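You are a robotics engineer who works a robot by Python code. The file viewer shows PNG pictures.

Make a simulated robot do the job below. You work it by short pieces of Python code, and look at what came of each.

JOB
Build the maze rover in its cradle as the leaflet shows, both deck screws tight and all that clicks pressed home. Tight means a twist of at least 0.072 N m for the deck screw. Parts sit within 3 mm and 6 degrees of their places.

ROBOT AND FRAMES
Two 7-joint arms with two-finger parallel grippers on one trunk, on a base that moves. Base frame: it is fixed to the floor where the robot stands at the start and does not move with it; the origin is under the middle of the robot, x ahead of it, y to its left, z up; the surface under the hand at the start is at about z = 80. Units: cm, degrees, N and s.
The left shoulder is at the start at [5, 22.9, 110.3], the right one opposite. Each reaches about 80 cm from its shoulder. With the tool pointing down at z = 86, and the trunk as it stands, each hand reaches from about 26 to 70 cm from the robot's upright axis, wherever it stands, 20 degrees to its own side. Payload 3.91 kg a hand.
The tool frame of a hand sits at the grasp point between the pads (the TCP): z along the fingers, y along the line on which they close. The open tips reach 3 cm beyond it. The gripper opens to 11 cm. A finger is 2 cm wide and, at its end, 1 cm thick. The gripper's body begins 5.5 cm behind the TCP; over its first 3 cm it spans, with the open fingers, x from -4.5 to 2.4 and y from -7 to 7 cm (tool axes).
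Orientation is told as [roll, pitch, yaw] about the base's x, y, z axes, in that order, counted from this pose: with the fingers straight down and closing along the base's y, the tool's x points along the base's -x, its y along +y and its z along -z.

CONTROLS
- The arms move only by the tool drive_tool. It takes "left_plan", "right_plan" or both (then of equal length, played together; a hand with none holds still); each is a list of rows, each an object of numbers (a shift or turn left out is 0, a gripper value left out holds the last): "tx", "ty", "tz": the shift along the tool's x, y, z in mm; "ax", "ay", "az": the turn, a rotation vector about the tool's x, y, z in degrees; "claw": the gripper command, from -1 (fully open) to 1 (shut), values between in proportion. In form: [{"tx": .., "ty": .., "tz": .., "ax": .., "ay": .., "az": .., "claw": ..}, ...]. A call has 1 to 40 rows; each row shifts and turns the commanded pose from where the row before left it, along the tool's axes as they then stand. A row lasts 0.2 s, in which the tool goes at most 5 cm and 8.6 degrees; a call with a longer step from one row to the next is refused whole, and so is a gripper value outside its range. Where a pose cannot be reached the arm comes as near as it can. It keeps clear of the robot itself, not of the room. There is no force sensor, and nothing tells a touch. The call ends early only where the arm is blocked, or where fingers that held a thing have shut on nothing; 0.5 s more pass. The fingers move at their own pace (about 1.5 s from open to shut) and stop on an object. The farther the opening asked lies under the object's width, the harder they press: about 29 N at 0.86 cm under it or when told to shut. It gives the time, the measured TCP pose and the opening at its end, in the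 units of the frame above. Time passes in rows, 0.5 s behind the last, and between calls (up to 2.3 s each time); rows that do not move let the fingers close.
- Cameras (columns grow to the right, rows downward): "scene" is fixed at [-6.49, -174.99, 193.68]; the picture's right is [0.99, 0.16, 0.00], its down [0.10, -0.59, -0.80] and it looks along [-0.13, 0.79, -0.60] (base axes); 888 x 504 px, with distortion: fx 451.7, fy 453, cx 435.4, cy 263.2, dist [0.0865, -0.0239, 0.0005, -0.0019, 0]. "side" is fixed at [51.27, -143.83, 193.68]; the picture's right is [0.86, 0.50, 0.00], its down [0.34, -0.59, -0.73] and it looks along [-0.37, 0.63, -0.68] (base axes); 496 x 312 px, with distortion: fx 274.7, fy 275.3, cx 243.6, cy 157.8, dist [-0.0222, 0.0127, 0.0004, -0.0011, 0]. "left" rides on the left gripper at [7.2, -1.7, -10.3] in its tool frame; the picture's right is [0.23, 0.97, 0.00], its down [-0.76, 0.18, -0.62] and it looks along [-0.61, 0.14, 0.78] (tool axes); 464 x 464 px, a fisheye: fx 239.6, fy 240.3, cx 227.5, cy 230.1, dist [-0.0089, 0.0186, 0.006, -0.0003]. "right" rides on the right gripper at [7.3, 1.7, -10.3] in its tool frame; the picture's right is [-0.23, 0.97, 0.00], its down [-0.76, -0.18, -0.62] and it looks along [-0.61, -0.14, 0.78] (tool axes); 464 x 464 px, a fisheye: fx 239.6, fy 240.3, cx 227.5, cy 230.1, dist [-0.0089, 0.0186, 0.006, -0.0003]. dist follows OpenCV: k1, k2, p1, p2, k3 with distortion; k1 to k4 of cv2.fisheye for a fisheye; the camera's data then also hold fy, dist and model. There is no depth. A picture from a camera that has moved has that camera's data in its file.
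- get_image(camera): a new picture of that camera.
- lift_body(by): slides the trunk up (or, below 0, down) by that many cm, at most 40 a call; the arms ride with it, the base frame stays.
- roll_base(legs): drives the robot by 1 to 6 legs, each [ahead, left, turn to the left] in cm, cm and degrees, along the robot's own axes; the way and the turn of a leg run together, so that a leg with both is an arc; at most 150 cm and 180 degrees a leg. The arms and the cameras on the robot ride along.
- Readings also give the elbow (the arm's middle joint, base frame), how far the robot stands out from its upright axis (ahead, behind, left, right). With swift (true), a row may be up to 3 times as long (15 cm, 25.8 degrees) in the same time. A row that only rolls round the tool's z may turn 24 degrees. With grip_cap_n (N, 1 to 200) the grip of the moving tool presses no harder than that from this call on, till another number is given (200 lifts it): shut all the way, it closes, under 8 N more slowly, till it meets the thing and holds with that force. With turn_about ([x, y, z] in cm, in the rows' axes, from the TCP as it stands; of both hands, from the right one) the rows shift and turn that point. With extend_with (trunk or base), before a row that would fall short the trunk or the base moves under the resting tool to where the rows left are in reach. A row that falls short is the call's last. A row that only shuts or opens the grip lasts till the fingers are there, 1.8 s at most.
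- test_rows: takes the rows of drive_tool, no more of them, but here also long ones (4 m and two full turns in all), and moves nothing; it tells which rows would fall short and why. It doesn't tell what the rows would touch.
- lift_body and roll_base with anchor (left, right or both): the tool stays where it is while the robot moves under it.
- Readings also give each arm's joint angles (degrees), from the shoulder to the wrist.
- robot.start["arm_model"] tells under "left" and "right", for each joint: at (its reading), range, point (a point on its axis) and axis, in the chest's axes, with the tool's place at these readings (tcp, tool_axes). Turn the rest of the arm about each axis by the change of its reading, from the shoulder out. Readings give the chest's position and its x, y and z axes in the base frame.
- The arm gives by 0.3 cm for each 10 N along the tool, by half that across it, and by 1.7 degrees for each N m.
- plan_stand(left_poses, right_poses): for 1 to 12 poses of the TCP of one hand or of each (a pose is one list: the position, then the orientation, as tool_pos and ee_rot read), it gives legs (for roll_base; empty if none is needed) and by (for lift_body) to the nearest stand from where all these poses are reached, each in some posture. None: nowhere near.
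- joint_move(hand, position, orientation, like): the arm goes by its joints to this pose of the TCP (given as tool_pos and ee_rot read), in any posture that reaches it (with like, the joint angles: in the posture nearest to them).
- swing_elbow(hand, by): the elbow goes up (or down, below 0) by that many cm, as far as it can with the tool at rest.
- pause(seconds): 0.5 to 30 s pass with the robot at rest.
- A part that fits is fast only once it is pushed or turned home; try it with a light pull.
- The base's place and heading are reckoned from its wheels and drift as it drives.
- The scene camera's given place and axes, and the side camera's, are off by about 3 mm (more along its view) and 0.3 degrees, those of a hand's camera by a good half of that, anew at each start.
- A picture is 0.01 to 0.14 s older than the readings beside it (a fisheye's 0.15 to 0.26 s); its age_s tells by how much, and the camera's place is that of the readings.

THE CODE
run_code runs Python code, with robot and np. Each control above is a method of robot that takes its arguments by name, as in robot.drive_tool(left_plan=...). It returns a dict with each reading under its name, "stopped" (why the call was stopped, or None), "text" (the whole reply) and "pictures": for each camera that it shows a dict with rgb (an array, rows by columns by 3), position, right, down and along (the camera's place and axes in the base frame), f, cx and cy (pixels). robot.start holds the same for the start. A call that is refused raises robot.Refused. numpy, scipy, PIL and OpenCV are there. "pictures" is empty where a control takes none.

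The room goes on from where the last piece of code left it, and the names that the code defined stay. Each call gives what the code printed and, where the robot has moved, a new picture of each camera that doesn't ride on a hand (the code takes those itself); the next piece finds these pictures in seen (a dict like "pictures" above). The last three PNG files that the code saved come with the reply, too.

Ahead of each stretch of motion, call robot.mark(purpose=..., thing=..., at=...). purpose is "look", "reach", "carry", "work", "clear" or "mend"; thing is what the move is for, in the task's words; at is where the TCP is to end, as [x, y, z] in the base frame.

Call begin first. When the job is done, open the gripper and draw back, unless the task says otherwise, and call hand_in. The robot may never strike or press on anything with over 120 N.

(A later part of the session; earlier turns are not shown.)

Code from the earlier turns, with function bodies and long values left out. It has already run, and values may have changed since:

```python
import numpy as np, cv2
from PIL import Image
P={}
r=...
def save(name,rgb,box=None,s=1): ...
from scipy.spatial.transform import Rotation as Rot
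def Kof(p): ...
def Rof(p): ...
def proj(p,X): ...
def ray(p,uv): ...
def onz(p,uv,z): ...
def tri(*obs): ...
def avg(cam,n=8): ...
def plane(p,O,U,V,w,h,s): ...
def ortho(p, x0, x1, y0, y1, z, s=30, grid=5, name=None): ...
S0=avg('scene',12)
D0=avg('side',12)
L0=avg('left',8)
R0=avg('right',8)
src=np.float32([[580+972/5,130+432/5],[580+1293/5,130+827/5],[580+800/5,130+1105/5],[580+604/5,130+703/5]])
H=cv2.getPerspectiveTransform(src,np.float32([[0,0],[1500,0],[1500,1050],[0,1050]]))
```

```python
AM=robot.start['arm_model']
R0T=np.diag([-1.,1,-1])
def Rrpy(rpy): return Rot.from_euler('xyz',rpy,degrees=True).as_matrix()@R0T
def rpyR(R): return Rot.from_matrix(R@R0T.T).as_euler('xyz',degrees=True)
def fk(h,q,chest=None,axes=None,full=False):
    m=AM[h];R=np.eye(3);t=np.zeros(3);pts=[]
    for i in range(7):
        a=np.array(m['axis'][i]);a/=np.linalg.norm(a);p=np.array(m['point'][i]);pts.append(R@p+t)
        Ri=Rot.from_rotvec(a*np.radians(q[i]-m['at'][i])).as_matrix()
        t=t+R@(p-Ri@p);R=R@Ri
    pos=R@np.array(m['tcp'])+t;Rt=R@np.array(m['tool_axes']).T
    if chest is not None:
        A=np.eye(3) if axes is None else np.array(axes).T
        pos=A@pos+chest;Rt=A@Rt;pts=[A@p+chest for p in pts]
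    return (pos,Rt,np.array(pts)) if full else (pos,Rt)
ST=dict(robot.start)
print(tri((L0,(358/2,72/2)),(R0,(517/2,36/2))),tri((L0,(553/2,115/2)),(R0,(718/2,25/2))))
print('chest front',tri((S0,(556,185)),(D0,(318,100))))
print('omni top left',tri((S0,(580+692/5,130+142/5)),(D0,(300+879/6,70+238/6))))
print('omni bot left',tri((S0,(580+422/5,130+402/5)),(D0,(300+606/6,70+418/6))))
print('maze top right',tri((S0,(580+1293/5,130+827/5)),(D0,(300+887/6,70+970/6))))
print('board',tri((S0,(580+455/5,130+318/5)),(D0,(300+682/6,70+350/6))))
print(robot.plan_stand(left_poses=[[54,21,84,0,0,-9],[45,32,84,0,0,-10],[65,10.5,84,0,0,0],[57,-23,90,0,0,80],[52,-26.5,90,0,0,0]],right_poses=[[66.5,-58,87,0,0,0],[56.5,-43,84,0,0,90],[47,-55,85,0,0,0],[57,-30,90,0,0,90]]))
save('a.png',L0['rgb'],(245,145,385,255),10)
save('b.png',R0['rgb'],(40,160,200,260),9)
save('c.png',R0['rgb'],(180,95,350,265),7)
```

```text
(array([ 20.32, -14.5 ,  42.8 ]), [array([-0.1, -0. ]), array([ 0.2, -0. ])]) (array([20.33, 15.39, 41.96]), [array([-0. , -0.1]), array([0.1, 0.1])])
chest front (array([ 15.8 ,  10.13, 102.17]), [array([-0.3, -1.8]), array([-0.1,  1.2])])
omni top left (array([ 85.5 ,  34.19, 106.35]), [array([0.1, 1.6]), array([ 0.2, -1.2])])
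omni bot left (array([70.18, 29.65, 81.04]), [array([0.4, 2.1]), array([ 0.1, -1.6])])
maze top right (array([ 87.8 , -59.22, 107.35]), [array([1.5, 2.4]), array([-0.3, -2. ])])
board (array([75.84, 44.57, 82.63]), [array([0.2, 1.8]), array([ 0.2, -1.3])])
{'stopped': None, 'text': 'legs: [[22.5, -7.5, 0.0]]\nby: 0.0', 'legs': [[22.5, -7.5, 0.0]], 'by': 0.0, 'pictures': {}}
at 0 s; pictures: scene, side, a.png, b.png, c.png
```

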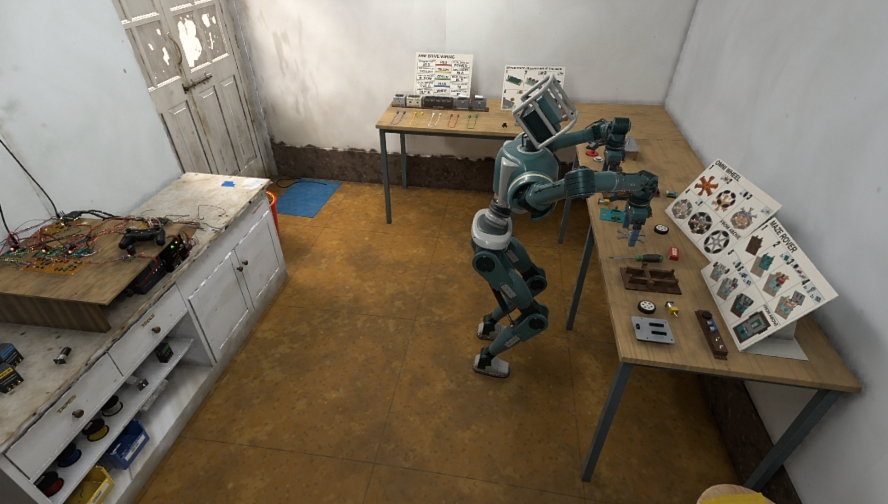

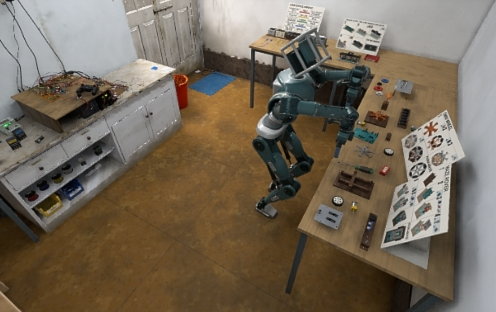

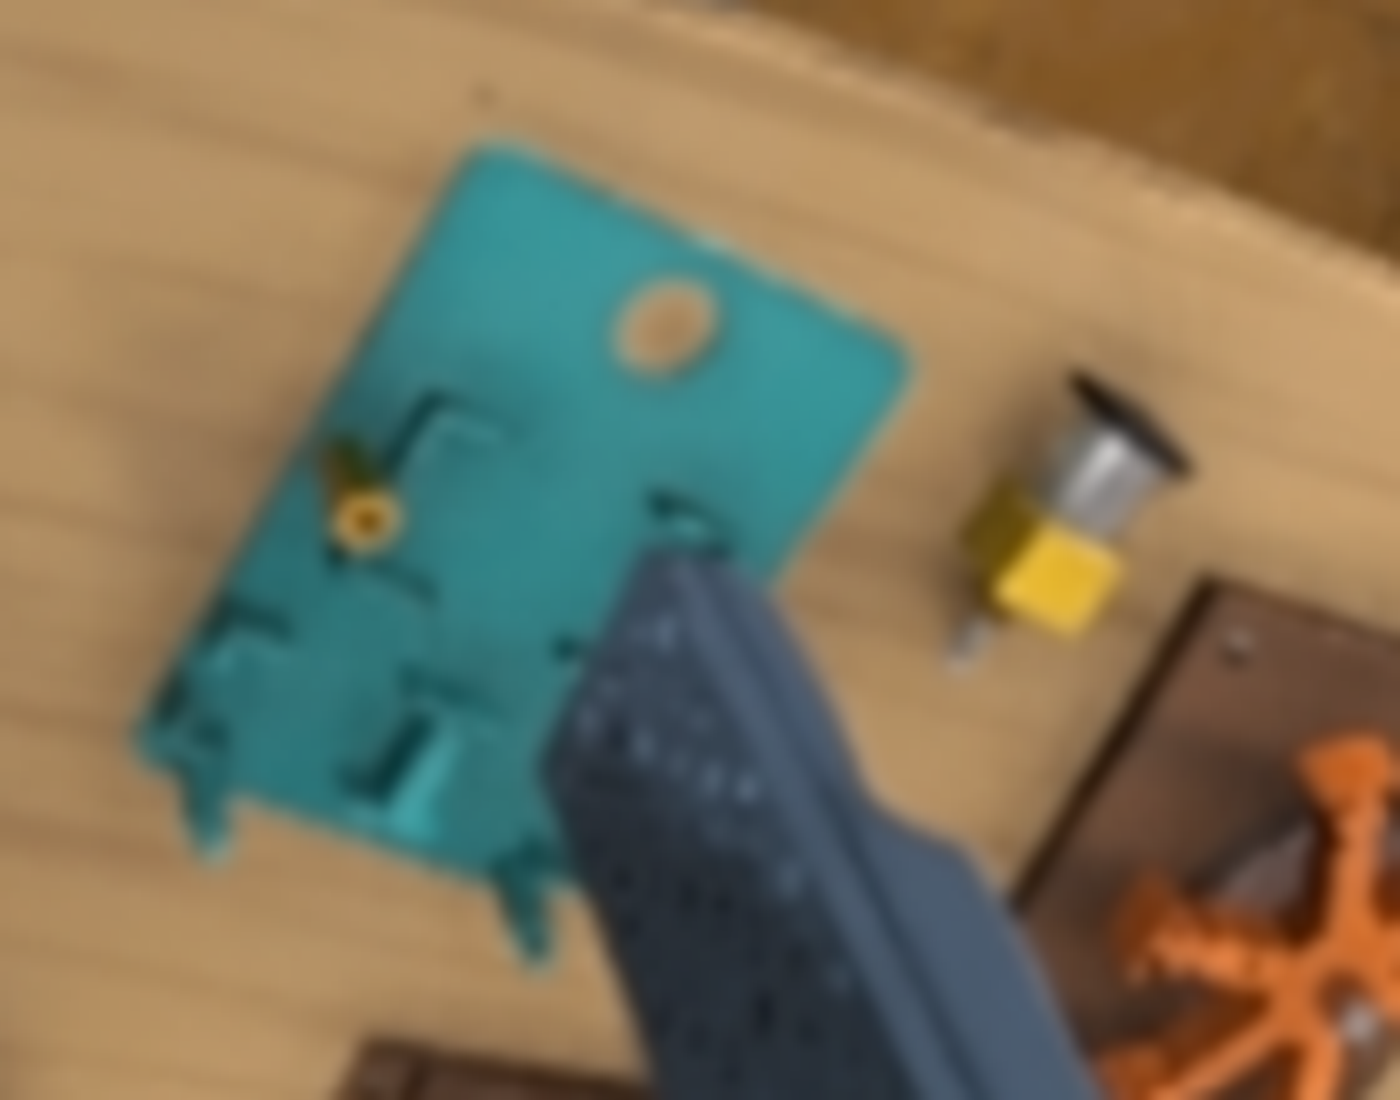

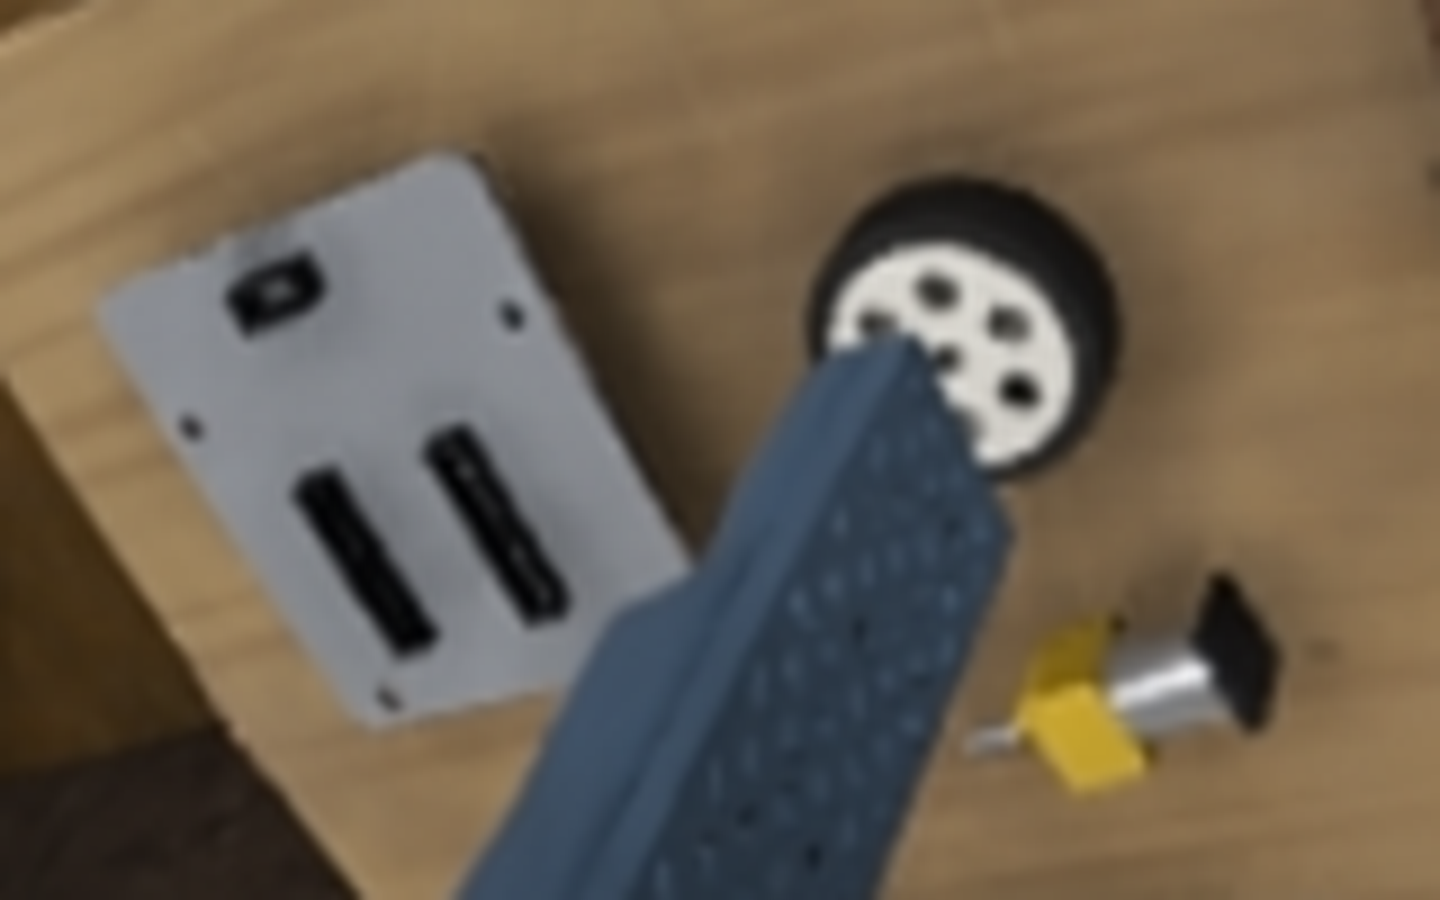

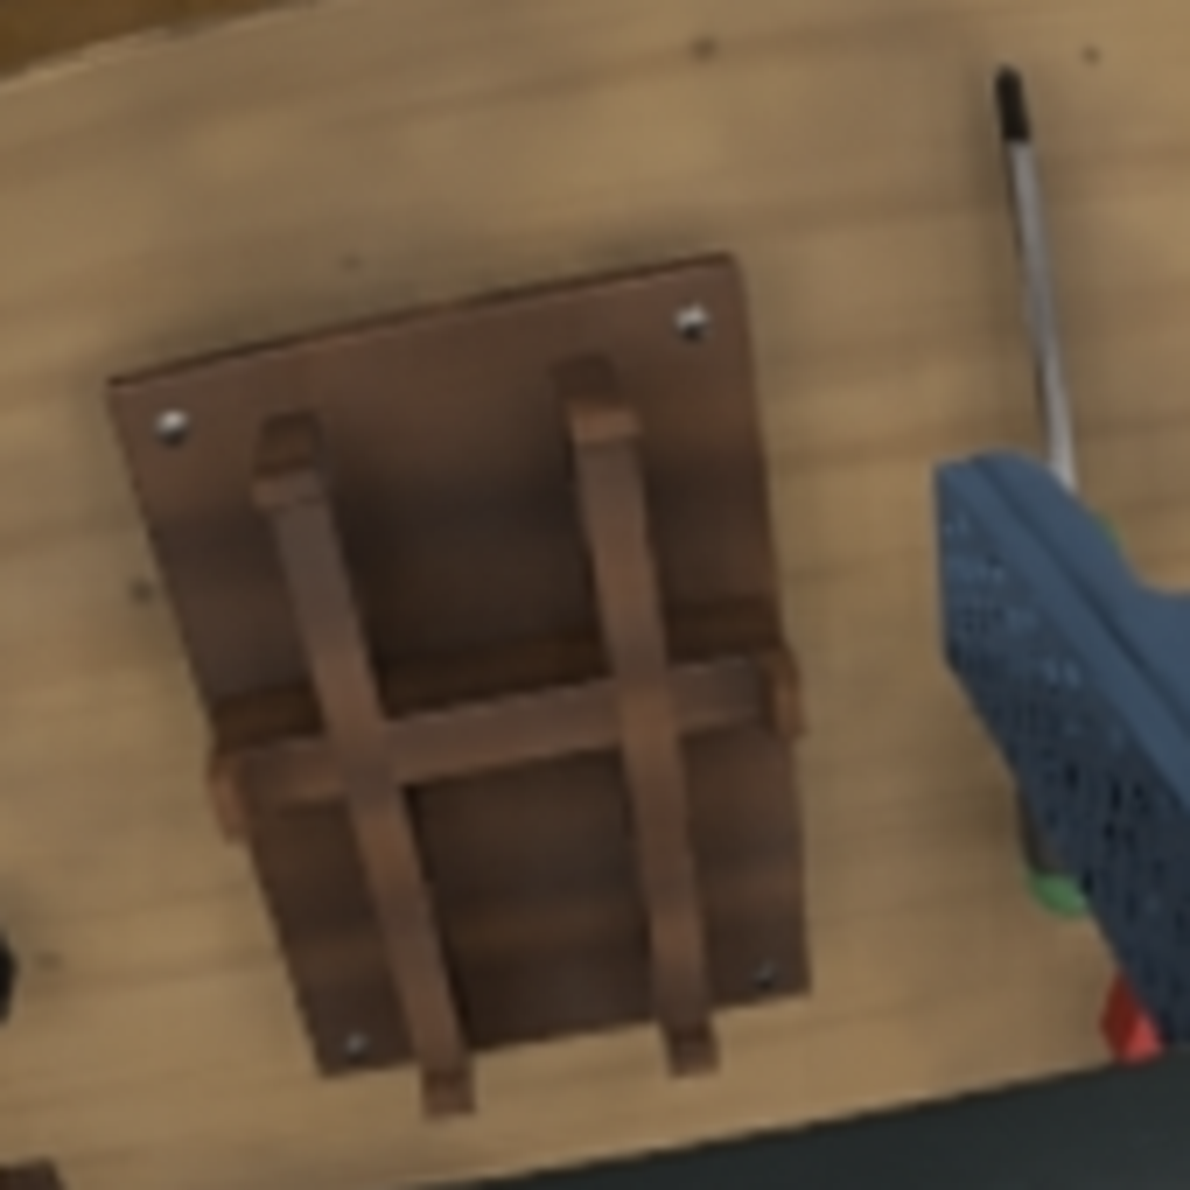

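```python
from scipy.spatial.transform import Slerp
CMD={};GAP={'left':11.,'right':11.}
def meas(h): return np.array(ST[h+'_tool_pos'],float),Rrpy(ST[h+'_ee_rot'])
def sync(h=None):
    for k in ([h] if h else ['left','right']): CMD[k]=meas(k)
def upd(r):
    for k,v in r.items():
        if k!='pictures': ST[k]=v
    if r.get('stopped'): print('STOPPED',r['stopped'])
def show(*hs):
    for h in hs or ['left','right']:
        p,R=meas(h)
        print(h,'pos',p,'rot',ST[h+'_ee_rot'],'gap',ST[h+'_finger_gap'],'err',p-CMD[h][0],Rot.from_matrix(R@CMD[h][1].T).as_rotvec(degrees=True),'q',np.round(ST[h+'_joint angles']))
    print('t',ST['t'],'chest',ST['chest position'],'base',ST['robot x, y, heading'])
def W(p=None,r=None,g=None,v=20,w=38,t=0): return dict(p=p,r=r,g=g,v=v,w=w,t=t)
def traj(h,wps,blend=0.4,start=None):
    p,R=start if start else CMD[h];g=GAP[h];dt=0.02
    Ps=[p];Qs=[Rot.from_matrix(R).as_quat()];Gs=[g]
    for w in wps:
        p1=p if w['p'] is None else np.array(w['p'],float)
        R1=R if w['r'] is None else (np.array(w['r']) if np.shape(w['r'])==(3,3) else Rrpy(w['r']))
        g1=g if w['g'] is None else w['g']
        rv=Rot.from_matrix(R.T@R1).as_rotvec()
        T=max(np.linalg.norm(p1-p)/w['v'],np.degrees(np.linalg.norm(rv))/w['w'],abs(g1-g)/8,w['t'],dt);n=int(np.ceil(T/dt))
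        for i in range(1,n+1):
            s=i/n;Ps.append(p+(p1-p)*s);Gs.append(g+(g1-g)*s)
            q=(Rot.from_matrix(R)*Rot.from_rotvec(rv*s)).as_quat()
            Qs.append(q if q@Qs[-1]>0 else -q)
        p,R,g=p1,R1,g1
    A=np.c_[np.array(Ps),np.array(Qs),Gs];k=max(1,int(round(blend/dt)))
    if k>1:
        A=np.r_[np.repeat(A[:1],k-1,0),A,np.repeat(A[-1:],k-1,0)]
        A=np.stack([np.convolve(A[:,j],np.ones(k)/k,'valid') for j in range(8)],1)
    n=max(1,int(np.ceil((len(A)-1)/10)));ts=np.arange(1,n+1)/n*(len(A)-1)
    A=np.stack([np.interp(ts,np.arange(len(A)),A[:,j]) for j in range(8)],1)
    return [(a[:3],Rot.from_quat(a[3:7]).as_matrix(),a[7]) for a in A]
def rows(h,tr,start=None):
    p,R=start if start else CMD[h];out=[];g=GAP[h];gend=tr[-1][2]
    for p1,R1,g1 in tr:
        t=R.T@(p1-p)*10;a=Rot.from_matrix(R.T@R1).as_rotvec(degrees=True)
        d=dict(zip(['tx','ty','tz','ax','ay','az'],map(float,np.r_[t,a])))
        if abs(g1-gend)<0.45 and abs(g1-g)>1e-6: g1=gend
        if abs(g1-g)>0.45 or (abs(g1-gend)<1e-9 and abs(g1-g)>1e-6):
            d['claw']=float(np.clip(1-g1/5.5,-1,1));g=g1
        out.append(d);p,R=p1,R1
    return out
def play(trs,test=False,quiet=False,**kw):
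    n=max(len(t) for t in trs.values())
    trs={h:t+[t[-1]]*(n-len(t)) for h,t in trs.items()}
    if test:
        st=int(np.ceil(n/40));idx=list(range(n-1,-1,-st))[::-1]
        r=robot.test_rows(**{h+'_plan':rows(h,[t[i] for i in idx]) for h,t in trs.items()});print(n,'rows:',r['text']);return r
    m=int(np.ceil(n/np.ceil(n/40)))
    for i in range(0,n,m):
        r=robot.drive_tool(**{h+'_plan':rows(h,t[i:i+m]) for h,t in trs.items()},**kw);upd(r)
        for h,t in trs.items():
            e=t[i:i+m][-1];CMD[h]=(e[0],e[1]);GAP[h]=e[2]
        if r.get('stopped'): print(r['text']);break
    if not quiet: show(*trs.keys())
    return r
def go(left=None,right=None,test=False,blend=0.4,**kw):
    return play({h:traj(h,w,blend) for h,w in (('left',left),('right',right)) if w},test,**kw)
def grip(h,g,cap=None):
    kw={} if cap is None else dict(grip_cap_n=cap)
    r=robot.drive_tool(**{h+'_plan':[{'claw':float(np.clip(1-g/5.5,-1,1))}]},**kw);upd(r);GAP[h]=g;show(h);return r
SN={}
def snap(h,name,n=5):
    p=avg(h,n)
    if h in('left','right'):
        p['tcp'],p['R']=meas(h);p['gap']=ST[h+'_finger_gap'];p['cmd']=CMD.get(h);p['h']=h;p['q']=ST[h+'_joint angles']
    SN[name]=p;return p
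robot.mark(purpose='reach',thing='chassis',at=[50,18,92])
r=robot.roll_base(legs=[[10,-22,0]]);upd(r);sync();print(r['text'])
snap('left','L1');snap('right','R1')
save('a.png',SN['L1']['rgb'],None,2);save('b.png',SN['R1']['rgb'],None,2)
```

```text
t: 2.6
left_tool_pos: [44.86, -18.34, 110.07]
left_ee_rot: [0.0, 0.0, -0.1]
left_finger_gap: 11.0
left_joint angles: [99.9, 18.2, -65.1, 105.0, -72.3, 113.9, -87.3]
left_elbow: [44.06, 8.9, 116.36]
right_tool_pos: [50.08, -49.35, 103.16]
right_ee_rot: [0.0, 0.0, 0.1]
right_finger_gap: 11.02
right_joint angles: [-28.2, 132.3, 33.9, 112.0, 123.8, -75.5, 40.3]
right_elbow: [26.68, -66.86, 128.59]
trunk travel left (down, up): [-32.3, 18.0]
robot x, y, heading: [9.74, -22.01, -0.1]
stands out: [45.0, 29.5, 37.2, 52.5]
chest position: [9.78, -21.81, 110.24]
chest axes: [[1.0, 0.0001, 0.0002], [-0.0001, 1.0, -0.0004], [-0.0002, 0.0004, 1.0]]
at 3 s; pictures: scene, side, a.png, b.png
```

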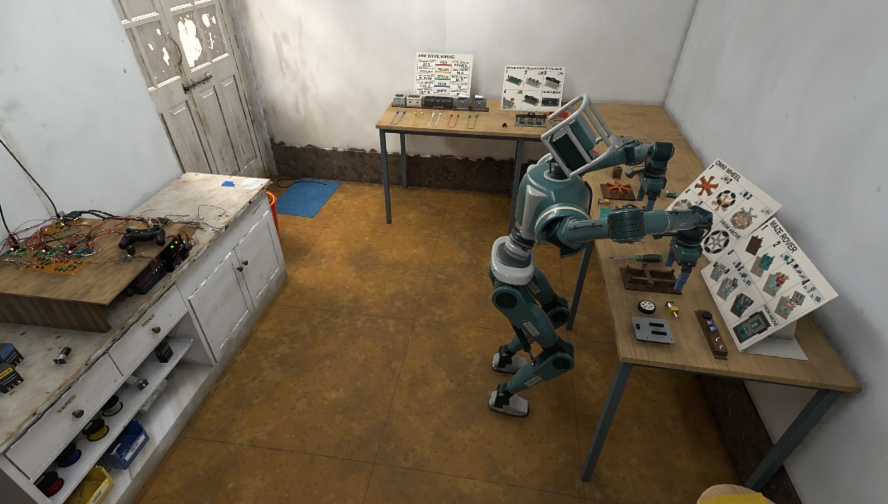

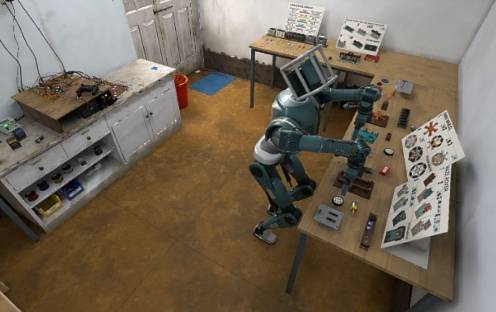

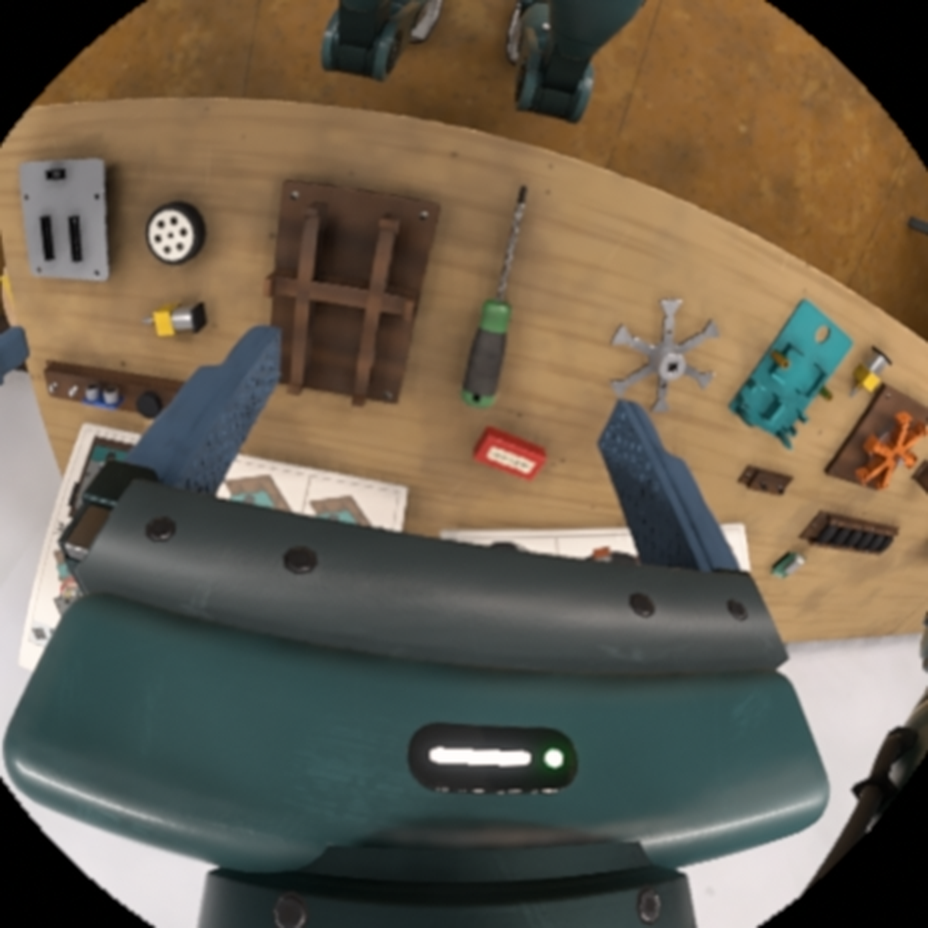

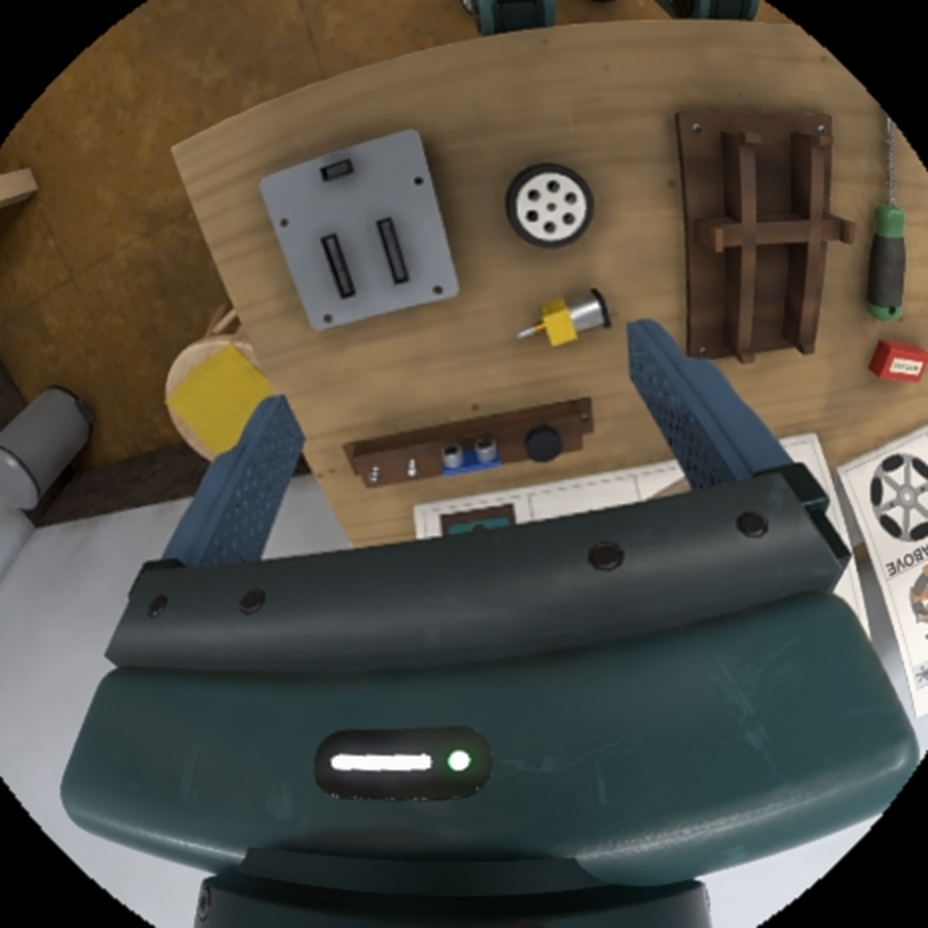

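```python
wl=[W([52,20,96],[0,0,-9])];wr=[W([65,-42,106],[0,-48,10])]
go(wl,wr,test=True)
robot.mark(purpose='reach',thing='chassis',at=[52,20,96])
go(wl,wr)
snap('left','L2');snap('right','R2')
save('a.png',SN['L2']['rgb'],None,2);
p=SN['R2']
O=np.array([88.2,-16,107.6]);B=np.array([72.6,-16,80.4]);V=(B-O)/np.linalg.norm(B-O)
Image.fromarray(plane(p,O,[0,-1,0],V,46,32,34)).save('b.png')
ortho(SN['L2'],38,62,12,38,80.4,45,5,'c.png')
```

```text
13 rows: every row is in reach
left pos [51.96 19.85 96.09] rot [0.0, 0.0, -9.0] gap 11.0 err [-0.04 -0.15  0.09] [0. 0. 0.] q [  94.   76.  -86.  101.  -88.   97. -164.]
right pos [ 64.88 -41.96 106.16] rot [0.0, -48.1, 9.9] gap 11.02 err [-0.12  0.04  0.16] [ 0.02 -0.1  -0.1 ] q [-40. 137.  43. 113.  74. -41.  68.]
t 5.6 chest [9.79, -21.92, 110.32] base [9.75, -22.04, -0.1]
at 6 s; pictures: scene, side, a.png, b.png, c.png
```

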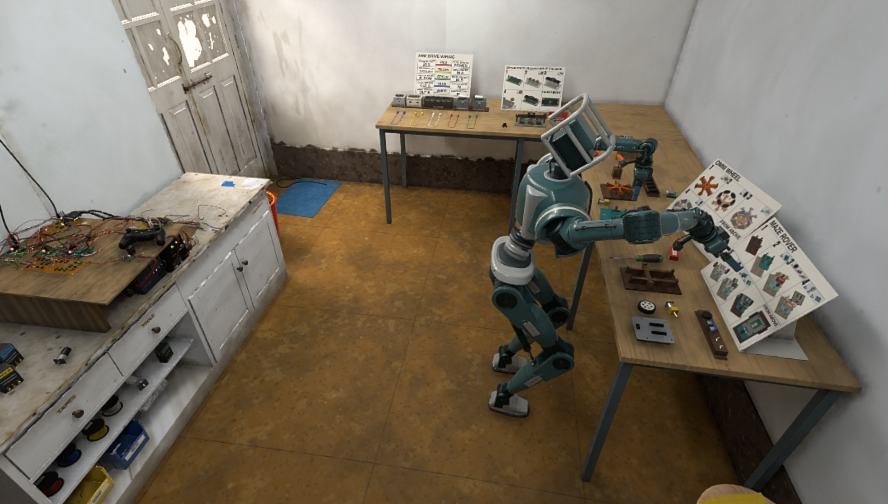

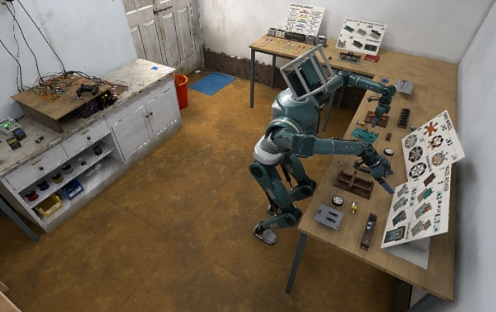

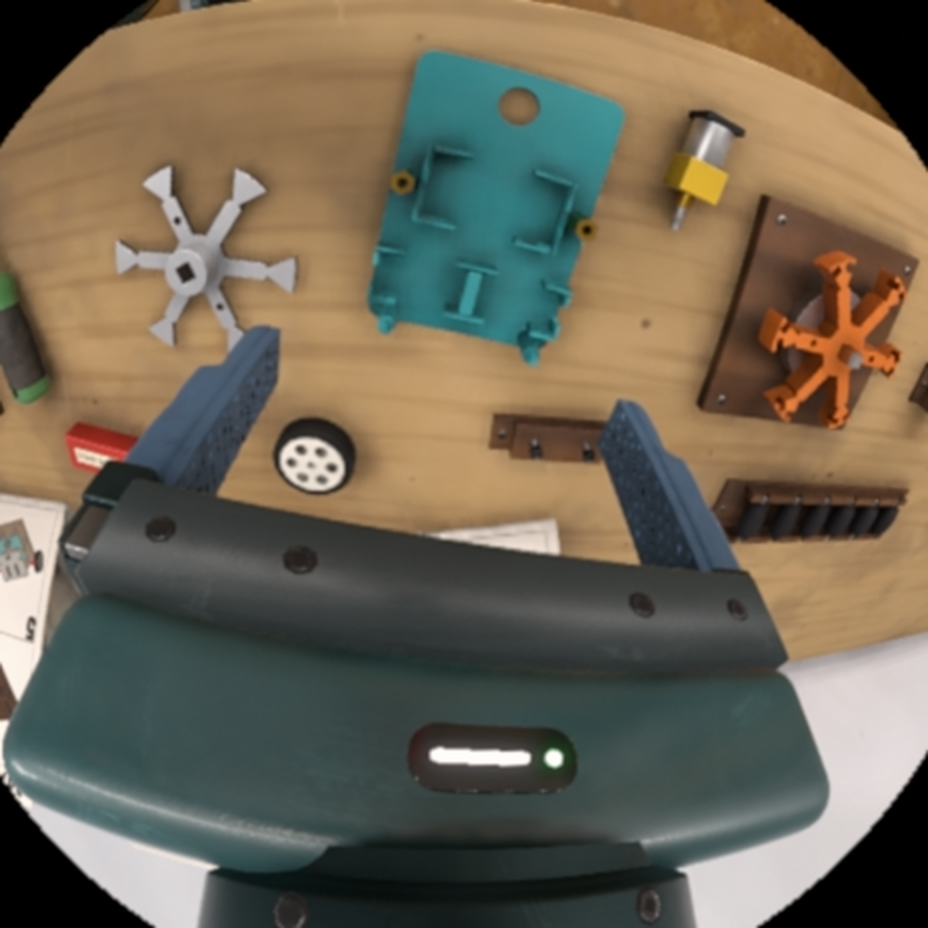

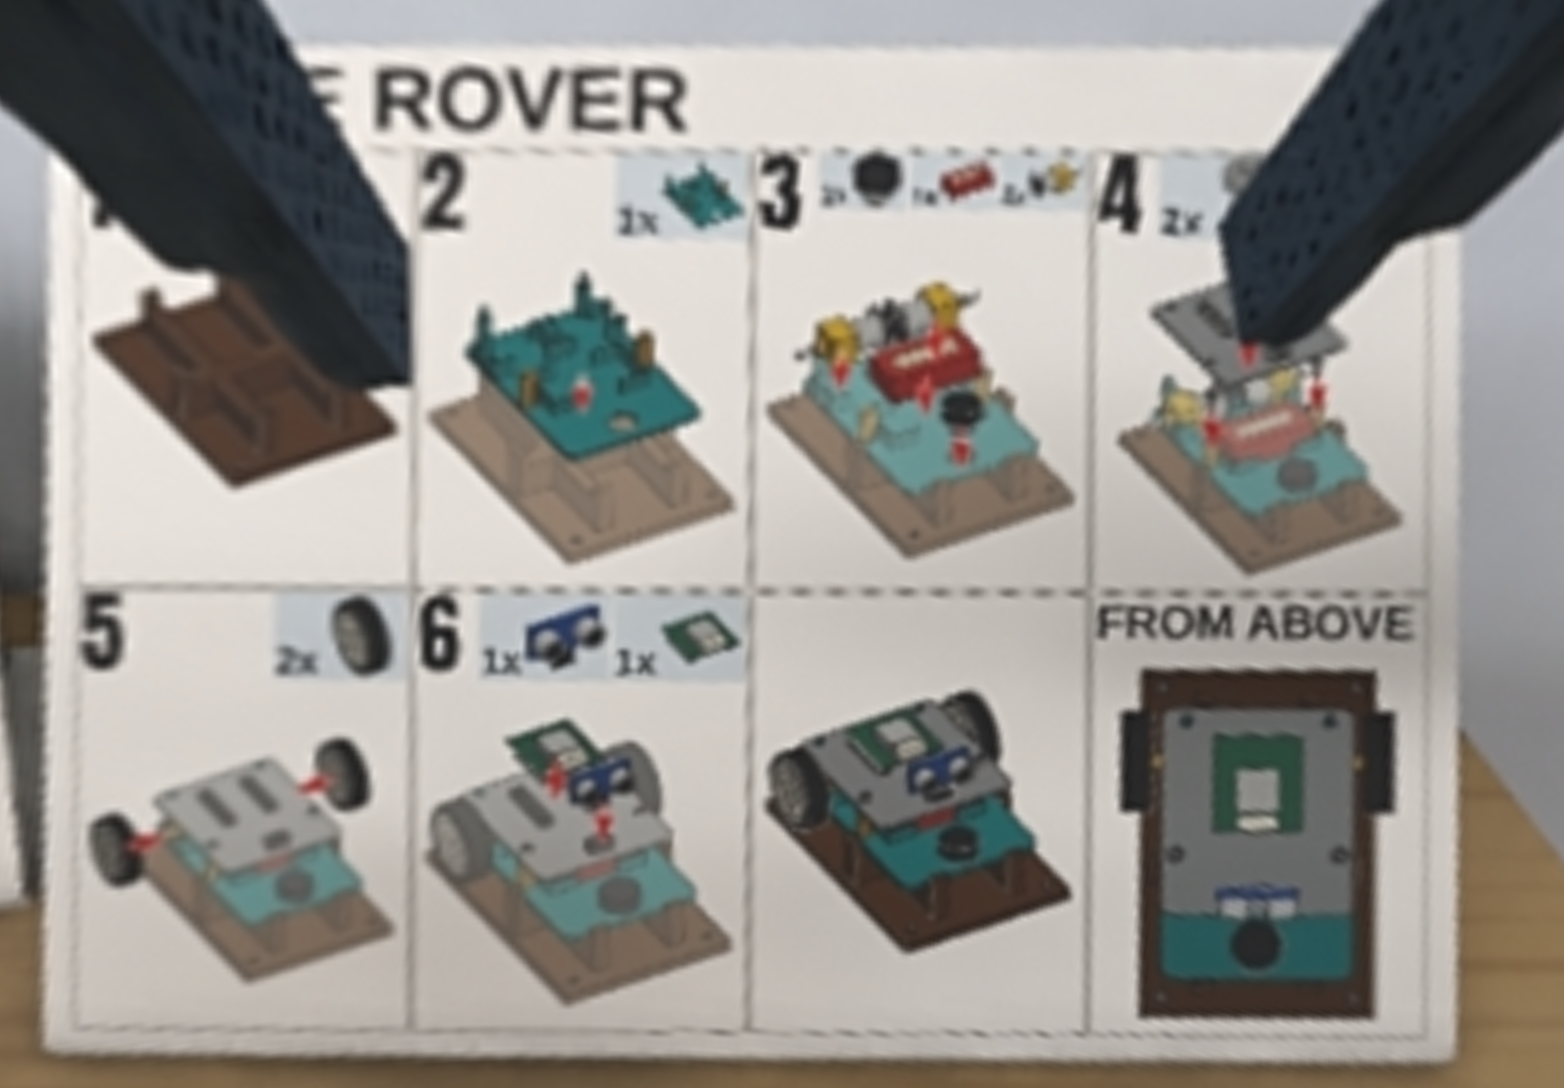

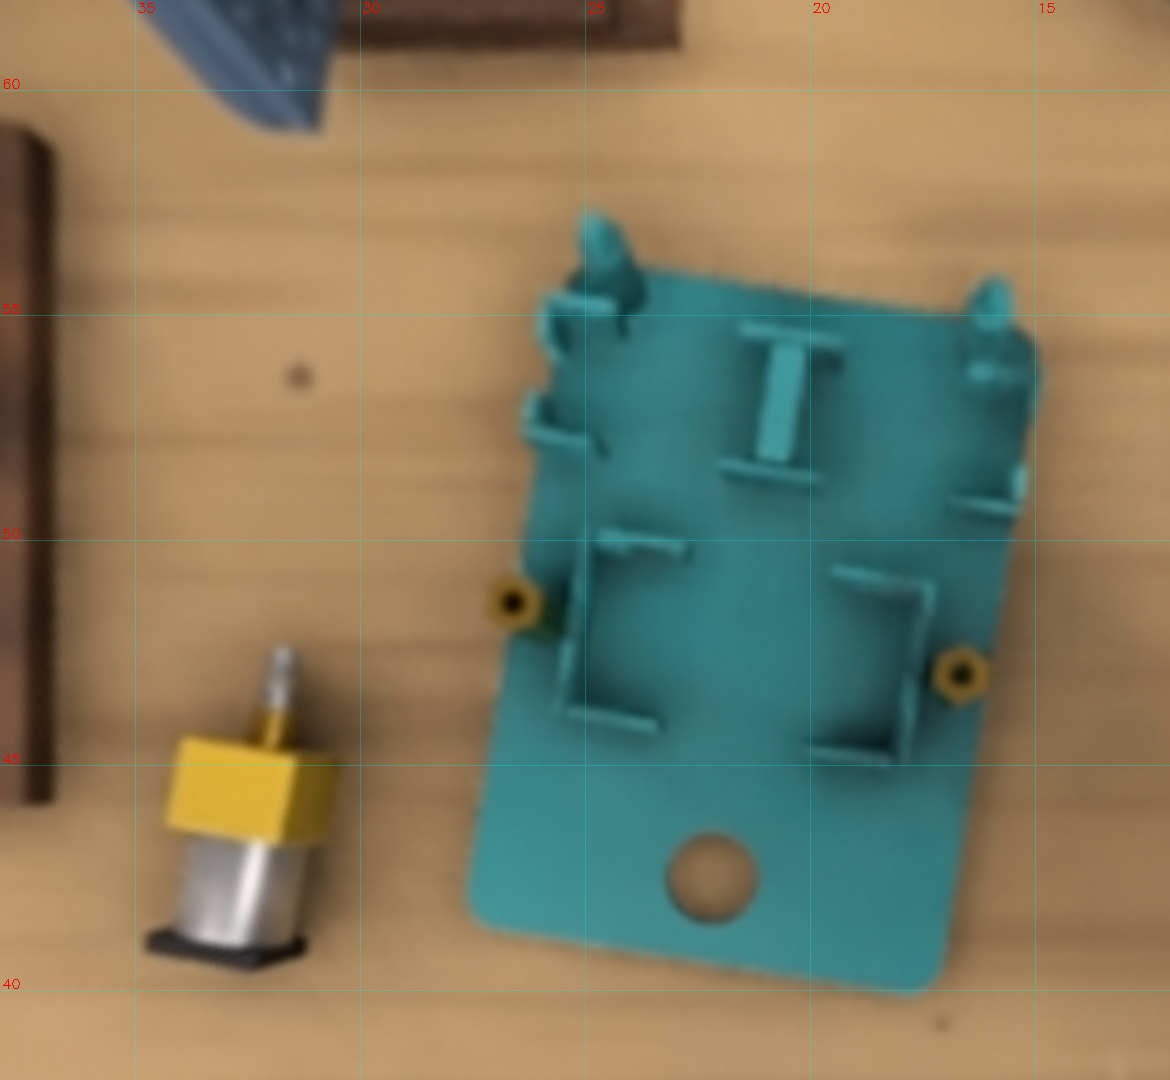

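```python
np.set_printoptions(precision=3,suppress=True,linewidth=150)
L0.update(tcp=np.array(robot.start['left_tool_pos']),R=Rrpy(robot.start['left_ee_rot']),h='left',q=robot.start['left_joint angles'],cmd=(np.array([35.06,3.61,110.0]),R0T),gap=11)
R0.update(tcp=np.array(robot.start['right_tool_pos']),R=Rrpy(robot.start['right_ee_rot']),h='right',q=robot.start['right_joint angles'],cmd=(np.array([40.2,-27.38,103.2]),R0T),gap=11)
SN['L0']=L0;SN['R0']=R0
for n in ['L0','L1','L2','R0','R1','R2']:
    p=SN[n];ch=np.array([0,0,110.28]) if n[1]=='0' else np.array([9.78,-21.92,110.28])
    pf,Rf=fk(p['h'],p['q'],ch)
    print(n,'meas',p['R'].T@(p['position']-p['tcp']),'cmd',p['cmd'][1].T@(p['position']-p['cmd'][0]),'fk',Rf.T@(p['position']-pf),'fkpos',pf)
    print('   ',(Rof(p)@p['cmd'][1]).ravel().round(4).tolist())
for i in range(3):
    r=robot.get_image(camera='left');print(r['pictures']['left']['position'],r['pictures']['left']['along'].tolist(),r.keys())
ortho(SN['L1'],38,70,-36,-2,80.0,35,5,'a.png')
ortho(SN['R1'],38,72,-64,-15,80.0,30,5,'b.png')
ortho(SN['L1'],38,82,0,55,80.0,25,5,'c.png')
```

```text
L0 meas [  7.137  -1.652 -10.32 ] cmd [  7.18  -1.68 -10.31] fk [  7.182  -1.688 -10.314] fkpos [ 35.059   3.619 109.994]
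    [0.2275, 0.9737, -0.0001, -0.7623, 0.178, -0.6223, -0.6059, 0.1418, 0.7827]
L1 meas [  7.217  -1.833 -10.2  ] cmd [  7.217  -1.833 -10.2  ] fk [  7.202  -1.858 -10.274] fkpos [ 44.839 -18.301 109.994]
    [0.2284, 0.9735, 0.0018, -0.7612, 0.1797, -0.6232, -0.6071, 0.1411, 0.7821]
L2 meas [  7.282  -1.842 -10.14 ] cmd [  7.298  -1.996 -10.23 ] fk [  7.252  -1.99  -10.319] fkpos [51.958 20.034 95.917]
    [0.2302, 0.9731, -0.001, -0.7618, 0.1796, -0.6224, -0.6055, 0.1441, 0.7827]
R0 meas [  7.457   1.533 -10.2  ] cmd [  7.38   1.54 -10.2 ] fk [  7.392   1.527 -10.182] fkpos [ 40.227 -27.382 103.231]
    [-0.2286, 0.9735, 0.0002, -0.7603, -0.1784, -0.6245, -0.6079, -0.1429, 0.781]
R1 meas [  7.347   1.633 -10.37 ] cmd [  7.347   1.633 -10.37 ] fk [  7.26    1.585 -10.316] fkpos [ 50.003 -49.32  103.224]
    [-0.2273, 0.9738, -0.0005, -0.7614, -0.178, -0.6233, -0.6071, -0.1413, 0.782]
R2 meas [  7.431   1.628 -10.244] cmd [  7.403   1.711 -10.418] fk [  7.361   1.54  -10.289] fkpos [ 64.849 -41.877 106.059]
    [-0.2294, 0.9733, 0.0022, -0.76, -0.1777, -0.6252, -0.6081, -0.1451, 0.7805]
[ 44.48  19.17 106.23] [0.6206, 0.0476, -0.7827] dict_keys(['stopped', 'text', 'taken', 'pictures'])
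[ 44.48  19.17 106.23] [0.6206, 0.0476, -0.7827] dict_keys(['stopped', 'text', 'taken', 'pictures'])
[ 44.48  19.17 106.23] [0.6206, 0.0476, -0.7827] dict_keys(['stopped', 'text', 'taken', 'pictures'])
at 6 s; pictures: a.png, b.png, c.png
```

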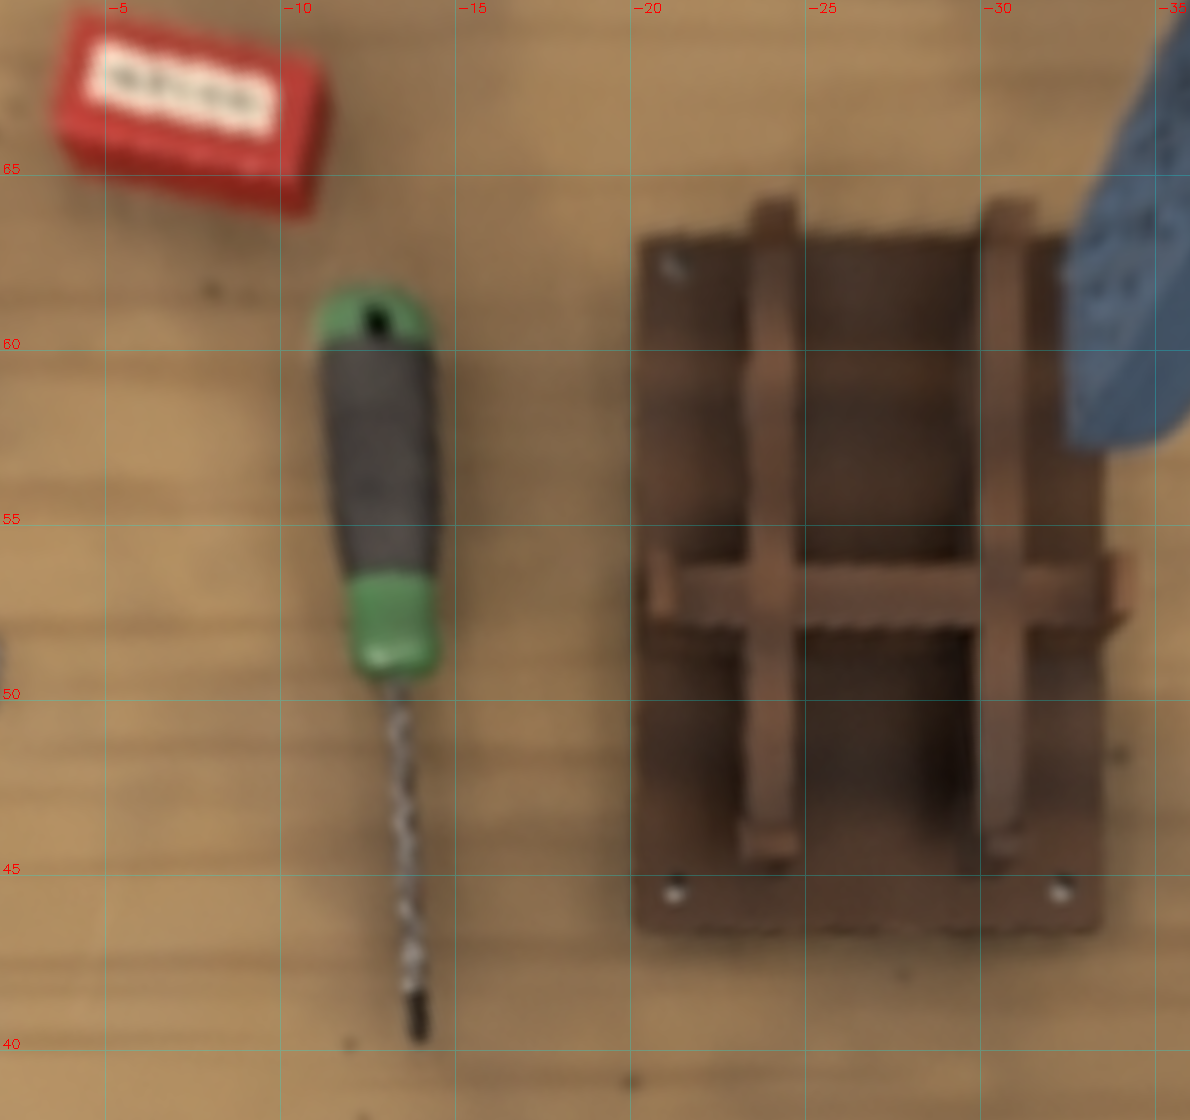

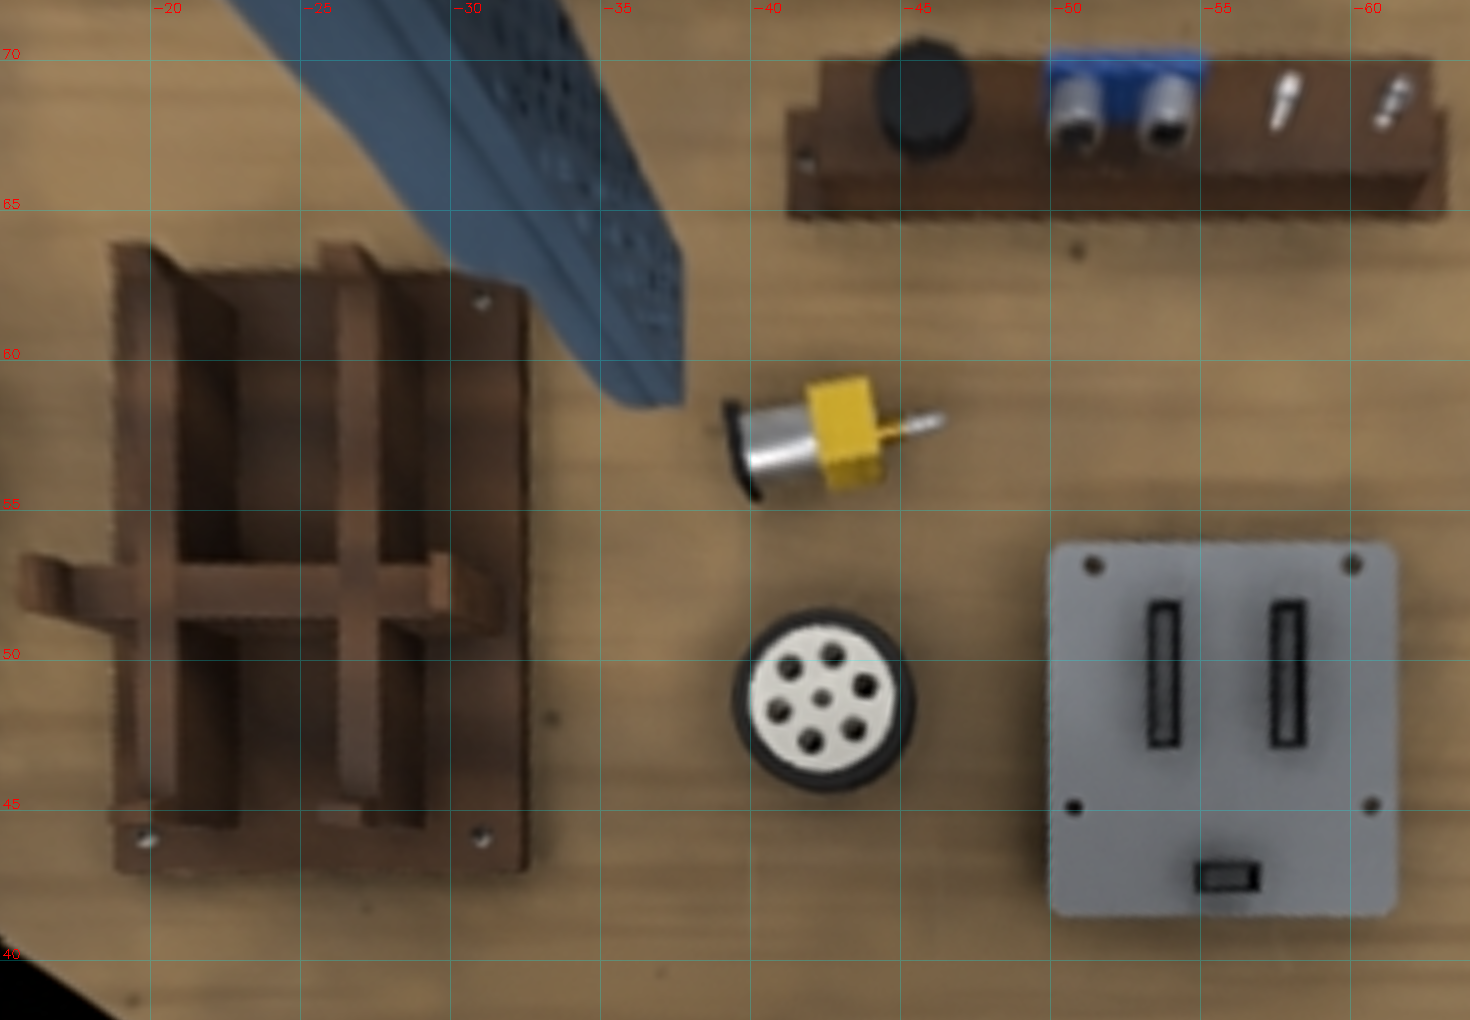

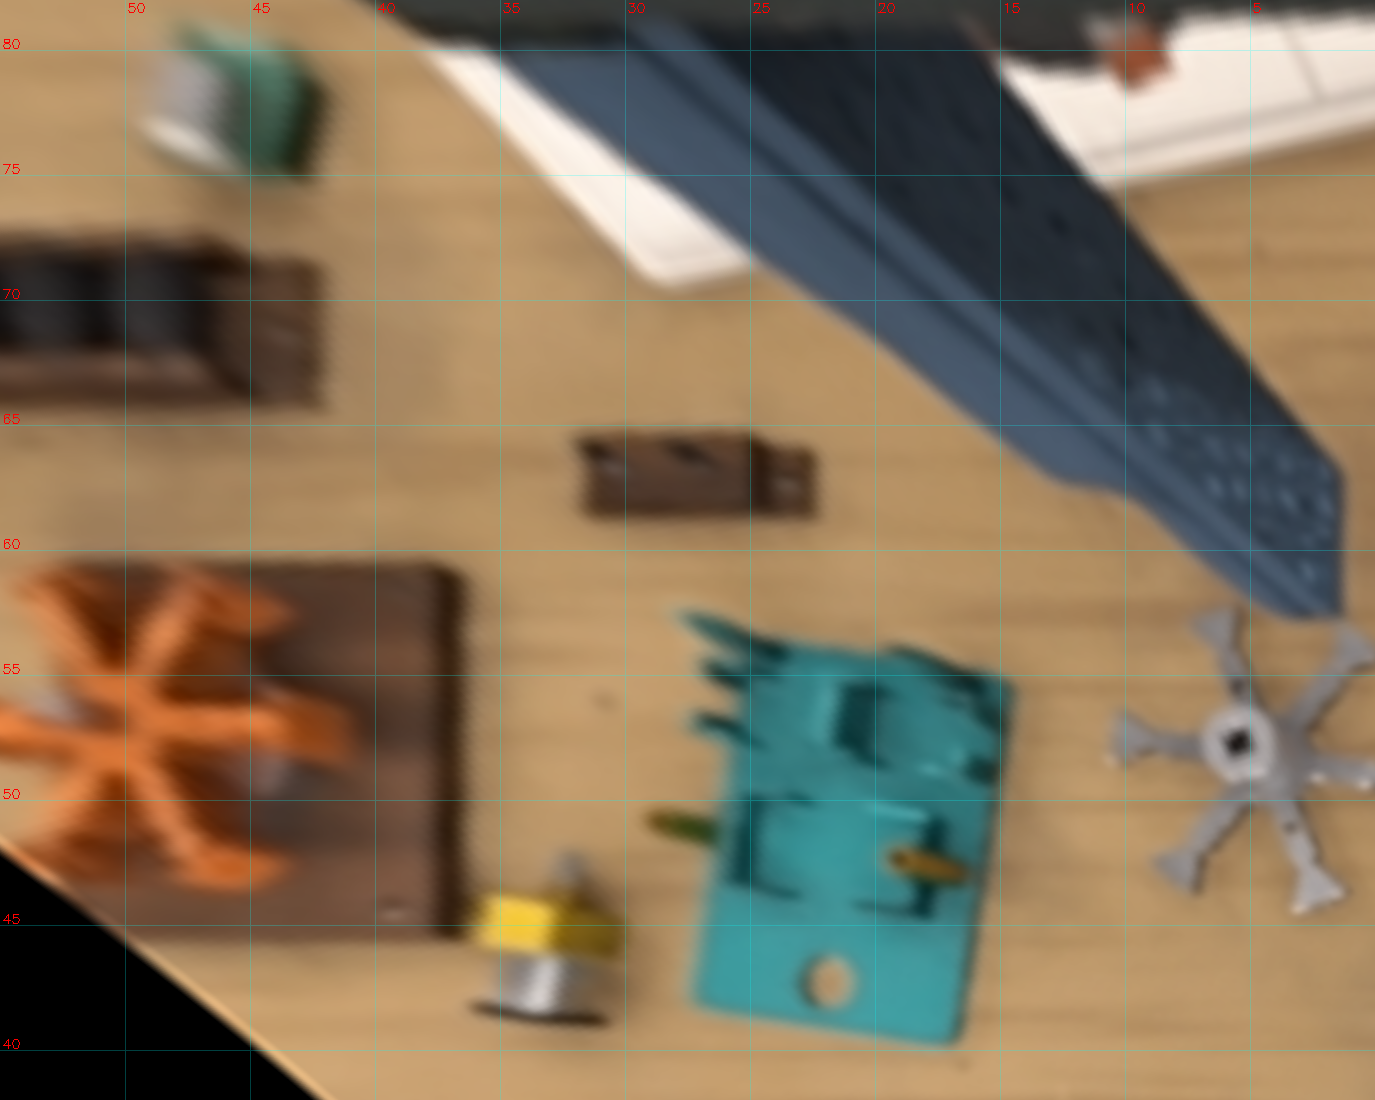

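```python
def orthn(M):
    u,s,v=np.linalg.svd(M);return u@v
NOM={'left':(np.array([7.22,-1.73,-10.27]),orthn(np.mean([Rof(SN[n])@SN[n]['R'] for n in ['L0','L1','L2']],0))),
     'right':(np.array([7.33,1.67,-10.28]),orthn(np.mean([Rof(SN[n])@SN[n]['R'] for n in ['R0','R1','R2']],0)))}
def mkcam(p,pos,Rc,**k):
    q=dict(p);q['position']=np.array(pos);q['right'],q['down'],q['along']=Rc;q.update(k);return q
def tile(ims,name,cols=None):
    cols=cols or len(ims);H=max(i.shape[0] for i in ims);Wd=max(i.shape[1] for i in ims);rws=-(-len(ims)//cols)
    o=np.zeros((rws*H,cols*Wd,3),np.uint8)
    for k,i in enumerate(ims): o[k//cols*H:k//cols*H+i.shape[0],k%cols*Wd:k%cols*Wd+i.shape[1]]=i
    Image.fromarray(o).save(name)
ims=[]
for n in ['L2','L0','R1','R2']:
    p=SN[n];t,Rc=NOM[p['h']];q=mkcam(p,R0T@t,Rc@R0T.T)
    ims.append(ortho(q,-1.6,1.6,-7,7,-3,100,1))
tile(ims,'a.png',1)
```

```text
at 6 s; pictures: a.png
```

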